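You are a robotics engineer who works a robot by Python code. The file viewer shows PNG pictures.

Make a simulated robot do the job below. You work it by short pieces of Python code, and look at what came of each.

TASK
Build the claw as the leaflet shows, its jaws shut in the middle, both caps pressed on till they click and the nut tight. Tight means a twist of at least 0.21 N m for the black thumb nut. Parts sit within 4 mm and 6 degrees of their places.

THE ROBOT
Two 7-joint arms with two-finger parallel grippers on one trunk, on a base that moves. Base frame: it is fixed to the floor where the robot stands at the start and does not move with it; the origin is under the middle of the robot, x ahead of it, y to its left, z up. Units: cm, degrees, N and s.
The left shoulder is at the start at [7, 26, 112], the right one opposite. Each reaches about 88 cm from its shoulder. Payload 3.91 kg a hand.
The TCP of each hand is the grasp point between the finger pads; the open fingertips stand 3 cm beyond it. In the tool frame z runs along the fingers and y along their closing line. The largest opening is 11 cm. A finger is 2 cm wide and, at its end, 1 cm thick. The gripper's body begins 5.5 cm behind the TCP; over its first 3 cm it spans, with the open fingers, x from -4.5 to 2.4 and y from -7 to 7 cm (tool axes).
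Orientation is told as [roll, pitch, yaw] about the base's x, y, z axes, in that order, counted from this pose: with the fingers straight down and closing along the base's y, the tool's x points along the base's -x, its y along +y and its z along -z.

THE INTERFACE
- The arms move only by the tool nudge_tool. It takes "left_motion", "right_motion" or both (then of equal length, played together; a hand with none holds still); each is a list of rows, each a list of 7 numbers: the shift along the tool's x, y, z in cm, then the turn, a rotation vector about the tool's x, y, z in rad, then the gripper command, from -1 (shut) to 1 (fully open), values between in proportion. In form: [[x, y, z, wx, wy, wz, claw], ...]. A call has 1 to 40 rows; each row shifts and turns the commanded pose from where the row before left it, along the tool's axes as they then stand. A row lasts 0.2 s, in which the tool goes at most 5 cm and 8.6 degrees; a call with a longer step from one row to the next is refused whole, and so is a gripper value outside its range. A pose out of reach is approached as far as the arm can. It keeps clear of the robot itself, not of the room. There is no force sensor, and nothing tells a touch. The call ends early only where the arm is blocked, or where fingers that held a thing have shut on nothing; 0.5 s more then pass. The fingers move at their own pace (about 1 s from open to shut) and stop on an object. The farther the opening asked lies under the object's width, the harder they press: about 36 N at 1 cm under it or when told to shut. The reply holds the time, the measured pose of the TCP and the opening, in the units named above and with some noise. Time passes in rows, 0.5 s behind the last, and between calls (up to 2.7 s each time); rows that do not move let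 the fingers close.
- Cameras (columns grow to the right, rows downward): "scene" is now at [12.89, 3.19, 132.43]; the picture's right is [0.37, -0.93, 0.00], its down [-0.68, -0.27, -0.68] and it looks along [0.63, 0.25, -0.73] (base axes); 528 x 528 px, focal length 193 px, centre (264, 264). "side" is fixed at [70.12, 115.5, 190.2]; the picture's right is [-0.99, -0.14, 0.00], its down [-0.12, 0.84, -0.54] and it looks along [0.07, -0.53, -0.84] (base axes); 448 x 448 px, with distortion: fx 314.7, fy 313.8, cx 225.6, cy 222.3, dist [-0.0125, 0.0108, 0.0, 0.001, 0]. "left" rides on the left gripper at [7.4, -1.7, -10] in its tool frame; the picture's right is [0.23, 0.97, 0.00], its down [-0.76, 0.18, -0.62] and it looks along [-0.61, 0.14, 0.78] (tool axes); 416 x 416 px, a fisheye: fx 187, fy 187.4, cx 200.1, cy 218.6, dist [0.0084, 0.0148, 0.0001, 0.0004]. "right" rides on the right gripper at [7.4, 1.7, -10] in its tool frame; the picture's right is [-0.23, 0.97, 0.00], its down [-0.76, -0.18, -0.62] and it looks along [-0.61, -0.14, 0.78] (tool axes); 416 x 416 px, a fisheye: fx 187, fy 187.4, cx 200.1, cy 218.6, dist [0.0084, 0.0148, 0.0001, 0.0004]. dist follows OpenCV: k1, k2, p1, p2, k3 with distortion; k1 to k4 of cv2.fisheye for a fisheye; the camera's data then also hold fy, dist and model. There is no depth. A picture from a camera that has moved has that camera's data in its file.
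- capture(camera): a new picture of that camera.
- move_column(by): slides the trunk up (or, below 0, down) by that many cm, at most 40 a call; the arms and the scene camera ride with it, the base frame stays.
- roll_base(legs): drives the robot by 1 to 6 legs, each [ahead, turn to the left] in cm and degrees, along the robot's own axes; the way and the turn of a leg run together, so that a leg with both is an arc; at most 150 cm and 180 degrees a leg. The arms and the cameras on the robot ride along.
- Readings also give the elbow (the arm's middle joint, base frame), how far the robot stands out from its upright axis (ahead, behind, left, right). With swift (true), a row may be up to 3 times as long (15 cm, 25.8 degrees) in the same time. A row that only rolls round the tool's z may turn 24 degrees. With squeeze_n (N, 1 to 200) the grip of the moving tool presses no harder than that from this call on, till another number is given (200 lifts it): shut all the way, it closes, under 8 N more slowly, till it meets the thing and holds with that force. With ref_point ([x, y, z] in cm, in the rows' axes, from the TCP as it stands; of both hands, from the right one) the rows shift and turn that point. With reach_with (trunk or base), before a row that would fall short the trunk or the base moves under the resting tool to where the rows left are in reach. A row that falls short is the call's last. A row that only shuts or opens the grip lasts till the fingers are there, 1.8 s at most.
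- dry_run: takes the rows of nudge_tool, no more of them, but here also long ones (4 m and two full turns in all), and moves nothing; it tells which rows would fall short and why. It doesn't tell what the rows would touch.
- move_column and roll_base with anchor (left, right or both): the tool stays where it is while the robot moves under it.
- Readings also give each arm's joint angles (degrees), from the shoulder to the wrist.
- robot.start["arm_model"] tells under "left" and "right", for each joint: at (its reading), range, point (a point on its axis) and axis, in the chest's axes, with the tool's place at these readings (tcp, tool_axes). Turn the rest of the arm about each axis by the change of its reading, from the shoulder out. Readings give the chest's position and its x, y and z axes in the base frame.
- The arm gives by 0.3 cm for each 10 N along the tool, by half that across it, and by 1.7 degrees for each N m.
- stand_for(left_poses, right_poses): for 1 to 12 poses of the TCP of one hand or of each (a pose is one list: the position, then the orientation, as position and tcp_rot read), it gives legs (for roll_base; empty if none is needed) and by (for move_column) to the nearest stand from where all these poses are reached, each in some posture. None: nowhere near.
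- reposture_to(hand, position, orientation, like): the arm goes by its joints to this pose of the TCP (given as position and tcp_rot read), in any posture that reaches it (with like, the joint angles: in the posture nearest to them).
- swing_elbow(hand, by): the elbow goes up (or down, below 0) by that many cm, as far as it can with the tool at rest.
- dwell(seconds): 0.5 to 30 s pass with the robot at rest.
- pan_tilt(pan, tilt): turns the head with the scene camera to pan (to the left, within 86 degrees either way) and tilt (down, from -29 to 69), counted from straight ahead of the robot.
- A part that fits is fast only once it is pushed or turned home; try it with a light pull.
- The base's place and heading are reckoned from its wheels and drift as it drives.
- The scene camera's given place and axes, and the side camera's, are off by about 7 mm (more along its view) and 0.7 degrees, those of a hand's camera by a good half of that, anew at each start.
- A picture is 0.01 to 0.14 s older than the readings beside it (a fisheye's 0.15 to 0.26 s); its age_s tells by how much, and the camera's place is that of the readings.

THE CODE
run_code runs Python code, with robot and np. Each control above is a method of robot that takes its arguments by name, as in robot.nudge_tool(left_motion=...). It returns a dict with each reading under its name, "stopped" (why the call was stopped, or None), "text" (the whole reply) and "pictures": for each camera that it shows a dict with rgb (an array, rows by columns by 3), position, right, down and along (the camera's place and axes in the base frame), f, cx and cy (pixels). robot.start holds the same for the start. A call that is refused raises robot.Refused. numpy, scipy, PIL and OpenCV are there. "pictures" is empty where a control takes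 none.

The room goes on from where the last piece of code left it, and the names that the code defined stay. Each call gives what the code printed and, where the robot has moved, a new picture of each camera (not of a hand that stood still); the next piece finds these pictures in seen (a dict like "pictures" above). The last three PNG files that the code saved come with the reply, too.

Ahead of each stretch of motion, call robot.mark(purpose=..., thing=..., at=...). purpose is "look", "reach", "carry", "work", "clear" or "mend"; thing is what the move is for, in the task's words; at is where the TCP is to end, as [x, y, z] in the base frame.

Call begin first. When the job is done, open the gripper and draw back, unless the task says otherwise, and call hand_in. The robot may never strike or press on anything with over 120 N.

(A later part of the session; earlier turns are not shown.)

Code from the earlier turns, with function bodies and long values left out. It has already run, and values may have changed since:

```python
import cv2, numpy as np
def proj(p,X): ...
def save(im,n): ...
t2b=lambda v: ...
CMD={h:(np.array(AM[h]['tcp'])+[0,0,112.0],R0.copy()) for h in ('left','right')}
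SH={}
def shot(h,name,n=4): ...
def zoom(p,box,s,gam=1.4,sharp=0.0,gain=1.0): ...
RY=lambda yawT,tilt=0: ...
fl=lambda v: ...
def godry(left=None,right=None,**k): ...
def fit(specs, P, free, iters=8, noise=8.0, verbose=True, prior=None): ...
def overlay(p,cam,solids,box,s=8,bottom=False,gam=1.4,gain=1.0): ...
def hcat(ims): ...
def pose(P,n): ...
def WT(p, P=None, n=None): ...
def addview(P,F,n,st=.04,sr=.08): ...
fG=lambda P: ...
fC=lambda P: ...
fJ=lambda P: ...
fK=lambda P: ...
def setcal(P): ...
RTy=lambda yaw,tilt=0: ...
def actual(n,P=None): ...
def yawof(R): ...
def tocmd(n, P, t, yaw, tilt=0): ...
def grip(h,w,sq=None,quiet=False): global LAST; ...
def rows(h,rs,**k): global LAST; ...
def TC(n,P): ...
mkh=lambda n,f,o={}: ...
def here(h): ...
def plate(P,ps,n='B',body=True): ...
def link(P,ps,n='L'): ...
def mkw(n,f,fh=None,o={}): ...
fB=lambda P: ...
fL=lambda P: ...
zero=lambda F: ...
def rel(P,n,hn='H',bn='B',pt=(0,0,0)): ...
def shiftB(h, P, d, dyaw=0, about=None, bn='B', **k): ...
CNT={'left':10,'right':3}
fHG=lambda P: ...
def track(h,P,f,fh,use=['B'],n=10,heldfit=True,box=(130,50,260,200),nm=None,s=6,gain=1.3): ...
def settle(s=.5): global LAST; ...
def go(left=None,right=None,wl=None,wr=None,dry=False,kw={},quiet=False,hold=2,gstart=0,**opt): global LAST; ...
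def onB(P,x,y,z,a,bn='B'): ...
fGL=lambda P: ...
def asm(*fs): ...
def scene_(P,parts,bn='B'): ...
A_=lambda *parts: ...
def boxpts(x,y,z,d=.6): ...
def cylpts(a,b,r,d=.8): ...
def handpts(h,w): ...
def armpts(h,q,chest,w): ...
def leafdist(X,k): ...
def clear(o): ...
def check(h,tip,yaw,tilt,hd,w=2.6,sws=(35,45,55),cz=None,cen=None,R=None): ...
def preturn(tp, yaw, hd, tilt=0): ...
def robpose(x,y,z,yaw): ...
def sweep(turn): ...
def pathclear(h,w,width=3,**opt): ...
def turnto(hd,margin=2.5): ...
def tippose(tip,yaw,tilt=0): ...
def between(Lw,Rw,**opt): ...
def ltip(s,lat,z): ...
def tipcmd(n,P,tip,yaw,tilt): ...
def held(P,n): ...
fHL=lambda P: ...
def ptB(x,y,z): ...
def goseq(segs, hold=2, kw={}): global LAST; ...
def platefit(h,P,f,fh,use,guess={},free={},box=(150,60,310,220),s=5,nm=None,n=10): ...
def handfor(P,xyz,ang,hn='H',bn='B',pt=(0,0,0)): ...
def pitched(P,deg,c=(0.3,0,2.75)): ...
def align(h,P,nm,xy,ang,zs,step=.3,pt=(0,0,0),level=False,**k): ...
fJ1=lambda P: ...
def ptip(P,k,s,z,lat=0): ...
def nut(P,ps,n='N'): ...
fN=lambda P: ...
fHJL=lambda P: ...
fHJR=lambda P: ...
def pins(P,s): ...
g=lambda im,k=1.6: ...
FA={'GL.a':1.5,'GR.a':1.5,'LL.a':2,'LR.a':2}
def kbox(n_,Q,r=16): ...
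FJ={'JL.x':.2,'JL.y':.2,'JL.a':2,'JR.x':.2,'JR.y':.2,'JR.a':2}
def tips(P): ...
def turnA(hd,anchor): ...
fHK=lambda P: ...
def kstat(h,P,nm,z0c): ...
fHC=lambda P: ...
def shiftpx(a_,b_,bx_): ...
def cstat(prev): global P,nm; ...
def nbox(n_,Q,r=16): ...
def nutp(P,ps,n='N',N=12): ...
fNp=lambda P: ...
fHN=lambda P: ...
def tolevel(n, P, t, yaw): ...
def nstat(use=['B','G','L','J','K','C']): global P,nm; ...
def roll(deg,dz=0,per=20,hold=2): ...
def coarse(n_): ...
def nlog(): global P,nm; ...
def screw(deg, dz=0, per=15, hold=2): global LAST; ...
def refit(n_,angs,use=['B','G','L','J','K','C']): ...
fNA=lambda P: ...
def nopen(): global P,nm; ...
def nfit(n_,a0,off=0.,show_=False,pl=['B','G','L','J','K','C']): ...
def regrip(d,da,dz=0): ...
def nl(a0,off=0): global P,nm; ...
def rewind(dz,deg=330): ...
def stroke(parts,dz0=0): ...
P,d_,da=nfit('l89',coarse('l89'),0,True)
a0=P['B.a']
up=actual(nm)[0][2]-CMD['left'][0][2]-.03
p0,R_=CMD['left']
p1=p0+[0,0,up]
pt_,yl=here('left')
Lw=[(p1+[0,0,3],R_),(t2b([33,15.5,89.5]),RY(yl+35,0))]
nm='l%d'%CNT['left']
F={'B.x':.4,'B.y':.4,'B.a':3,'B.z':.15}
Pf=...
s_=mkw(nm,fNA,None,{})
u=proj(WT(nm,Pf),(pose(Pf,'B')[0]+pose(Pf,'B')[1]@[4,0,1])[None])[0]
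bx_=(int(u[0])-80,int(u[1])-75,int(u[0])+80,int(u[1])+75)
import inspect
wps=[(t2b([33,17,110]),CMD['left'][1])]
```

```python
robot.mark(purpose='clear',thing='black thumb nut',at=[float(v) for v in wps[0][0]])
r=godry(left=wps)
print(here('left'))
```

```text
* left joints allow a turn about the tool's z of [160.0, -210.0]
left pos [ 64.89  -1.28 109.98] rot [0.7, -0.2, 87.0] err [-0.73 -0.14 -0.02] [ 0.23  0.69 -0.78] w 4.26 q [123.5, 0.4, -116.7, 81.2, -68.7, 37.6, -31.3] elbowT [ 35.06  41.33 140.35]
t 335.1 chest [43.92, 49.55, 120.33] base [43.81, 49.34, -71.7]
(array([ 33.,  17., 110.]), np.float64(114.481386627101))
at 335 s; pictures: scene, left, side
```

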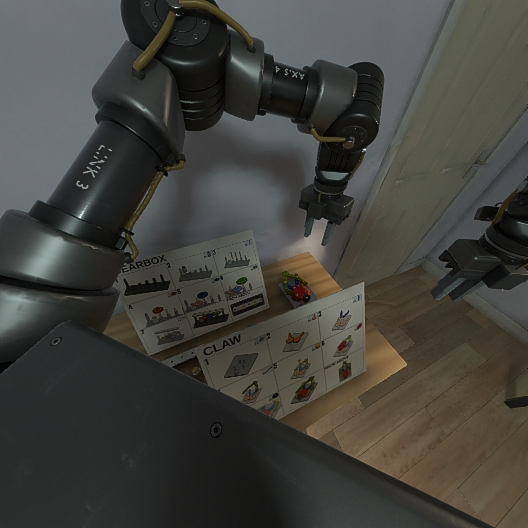

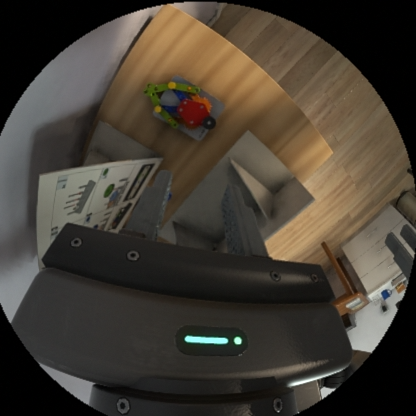

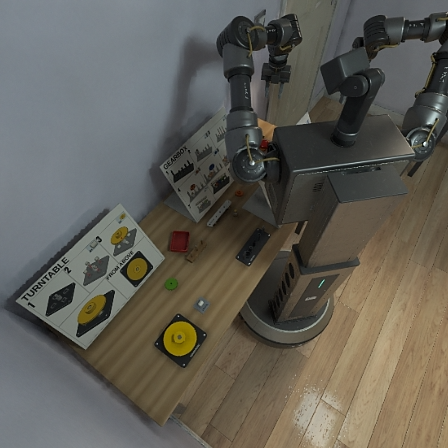

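```python
from PIL import Image
acc=[robot.capture(camera='left')['pictures']['left']['rgb'].astype(float) for _ in range(6)]
a=np.mean(acc,0)
im=Image.fromarray(np.clip((a/255)**0.75*255,0,255).astype('uint8')).crop((130,55,240,165)).resize((880,880),Image.LANCZOS); im.save('final_left.png')
acc=[robot.capture(camera='scene')['pictures']['scene']['rgb'].astype(float) for _ in range(6)]
a=np.mean(acc,0)
im=Image.fromarray(np.clip((a/255)**0.65*255,0,255).astype('uint8')).crop((240,250,400,410)).resize((960,960),Image.LANCZOS); im.save('final_scene.png')
```

```text
at 335 s; pictures: final_left.png, final_scene.png
```

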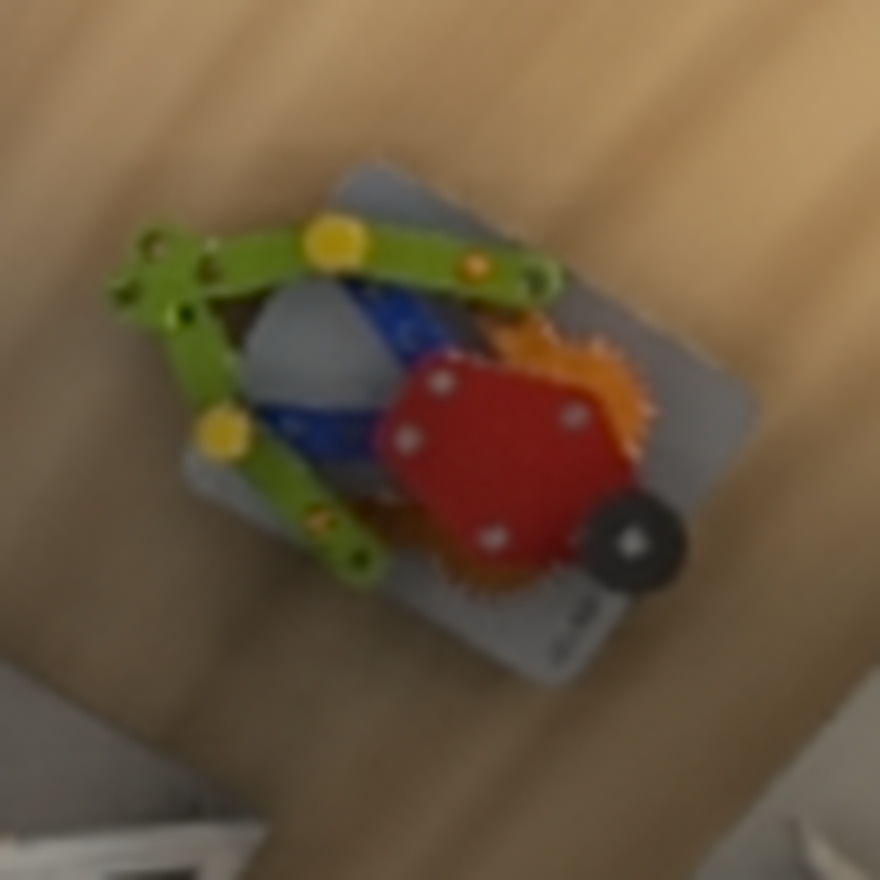

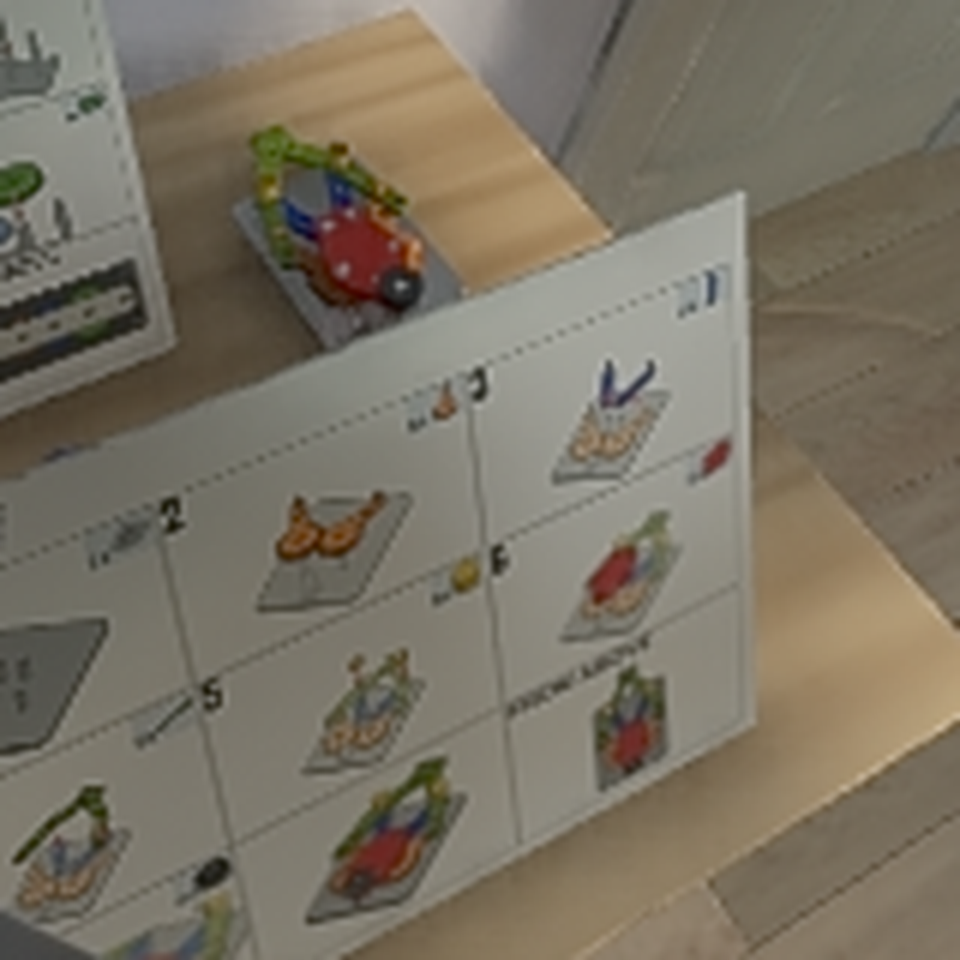

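Request:
hand_in()

```text
Handed in.
```

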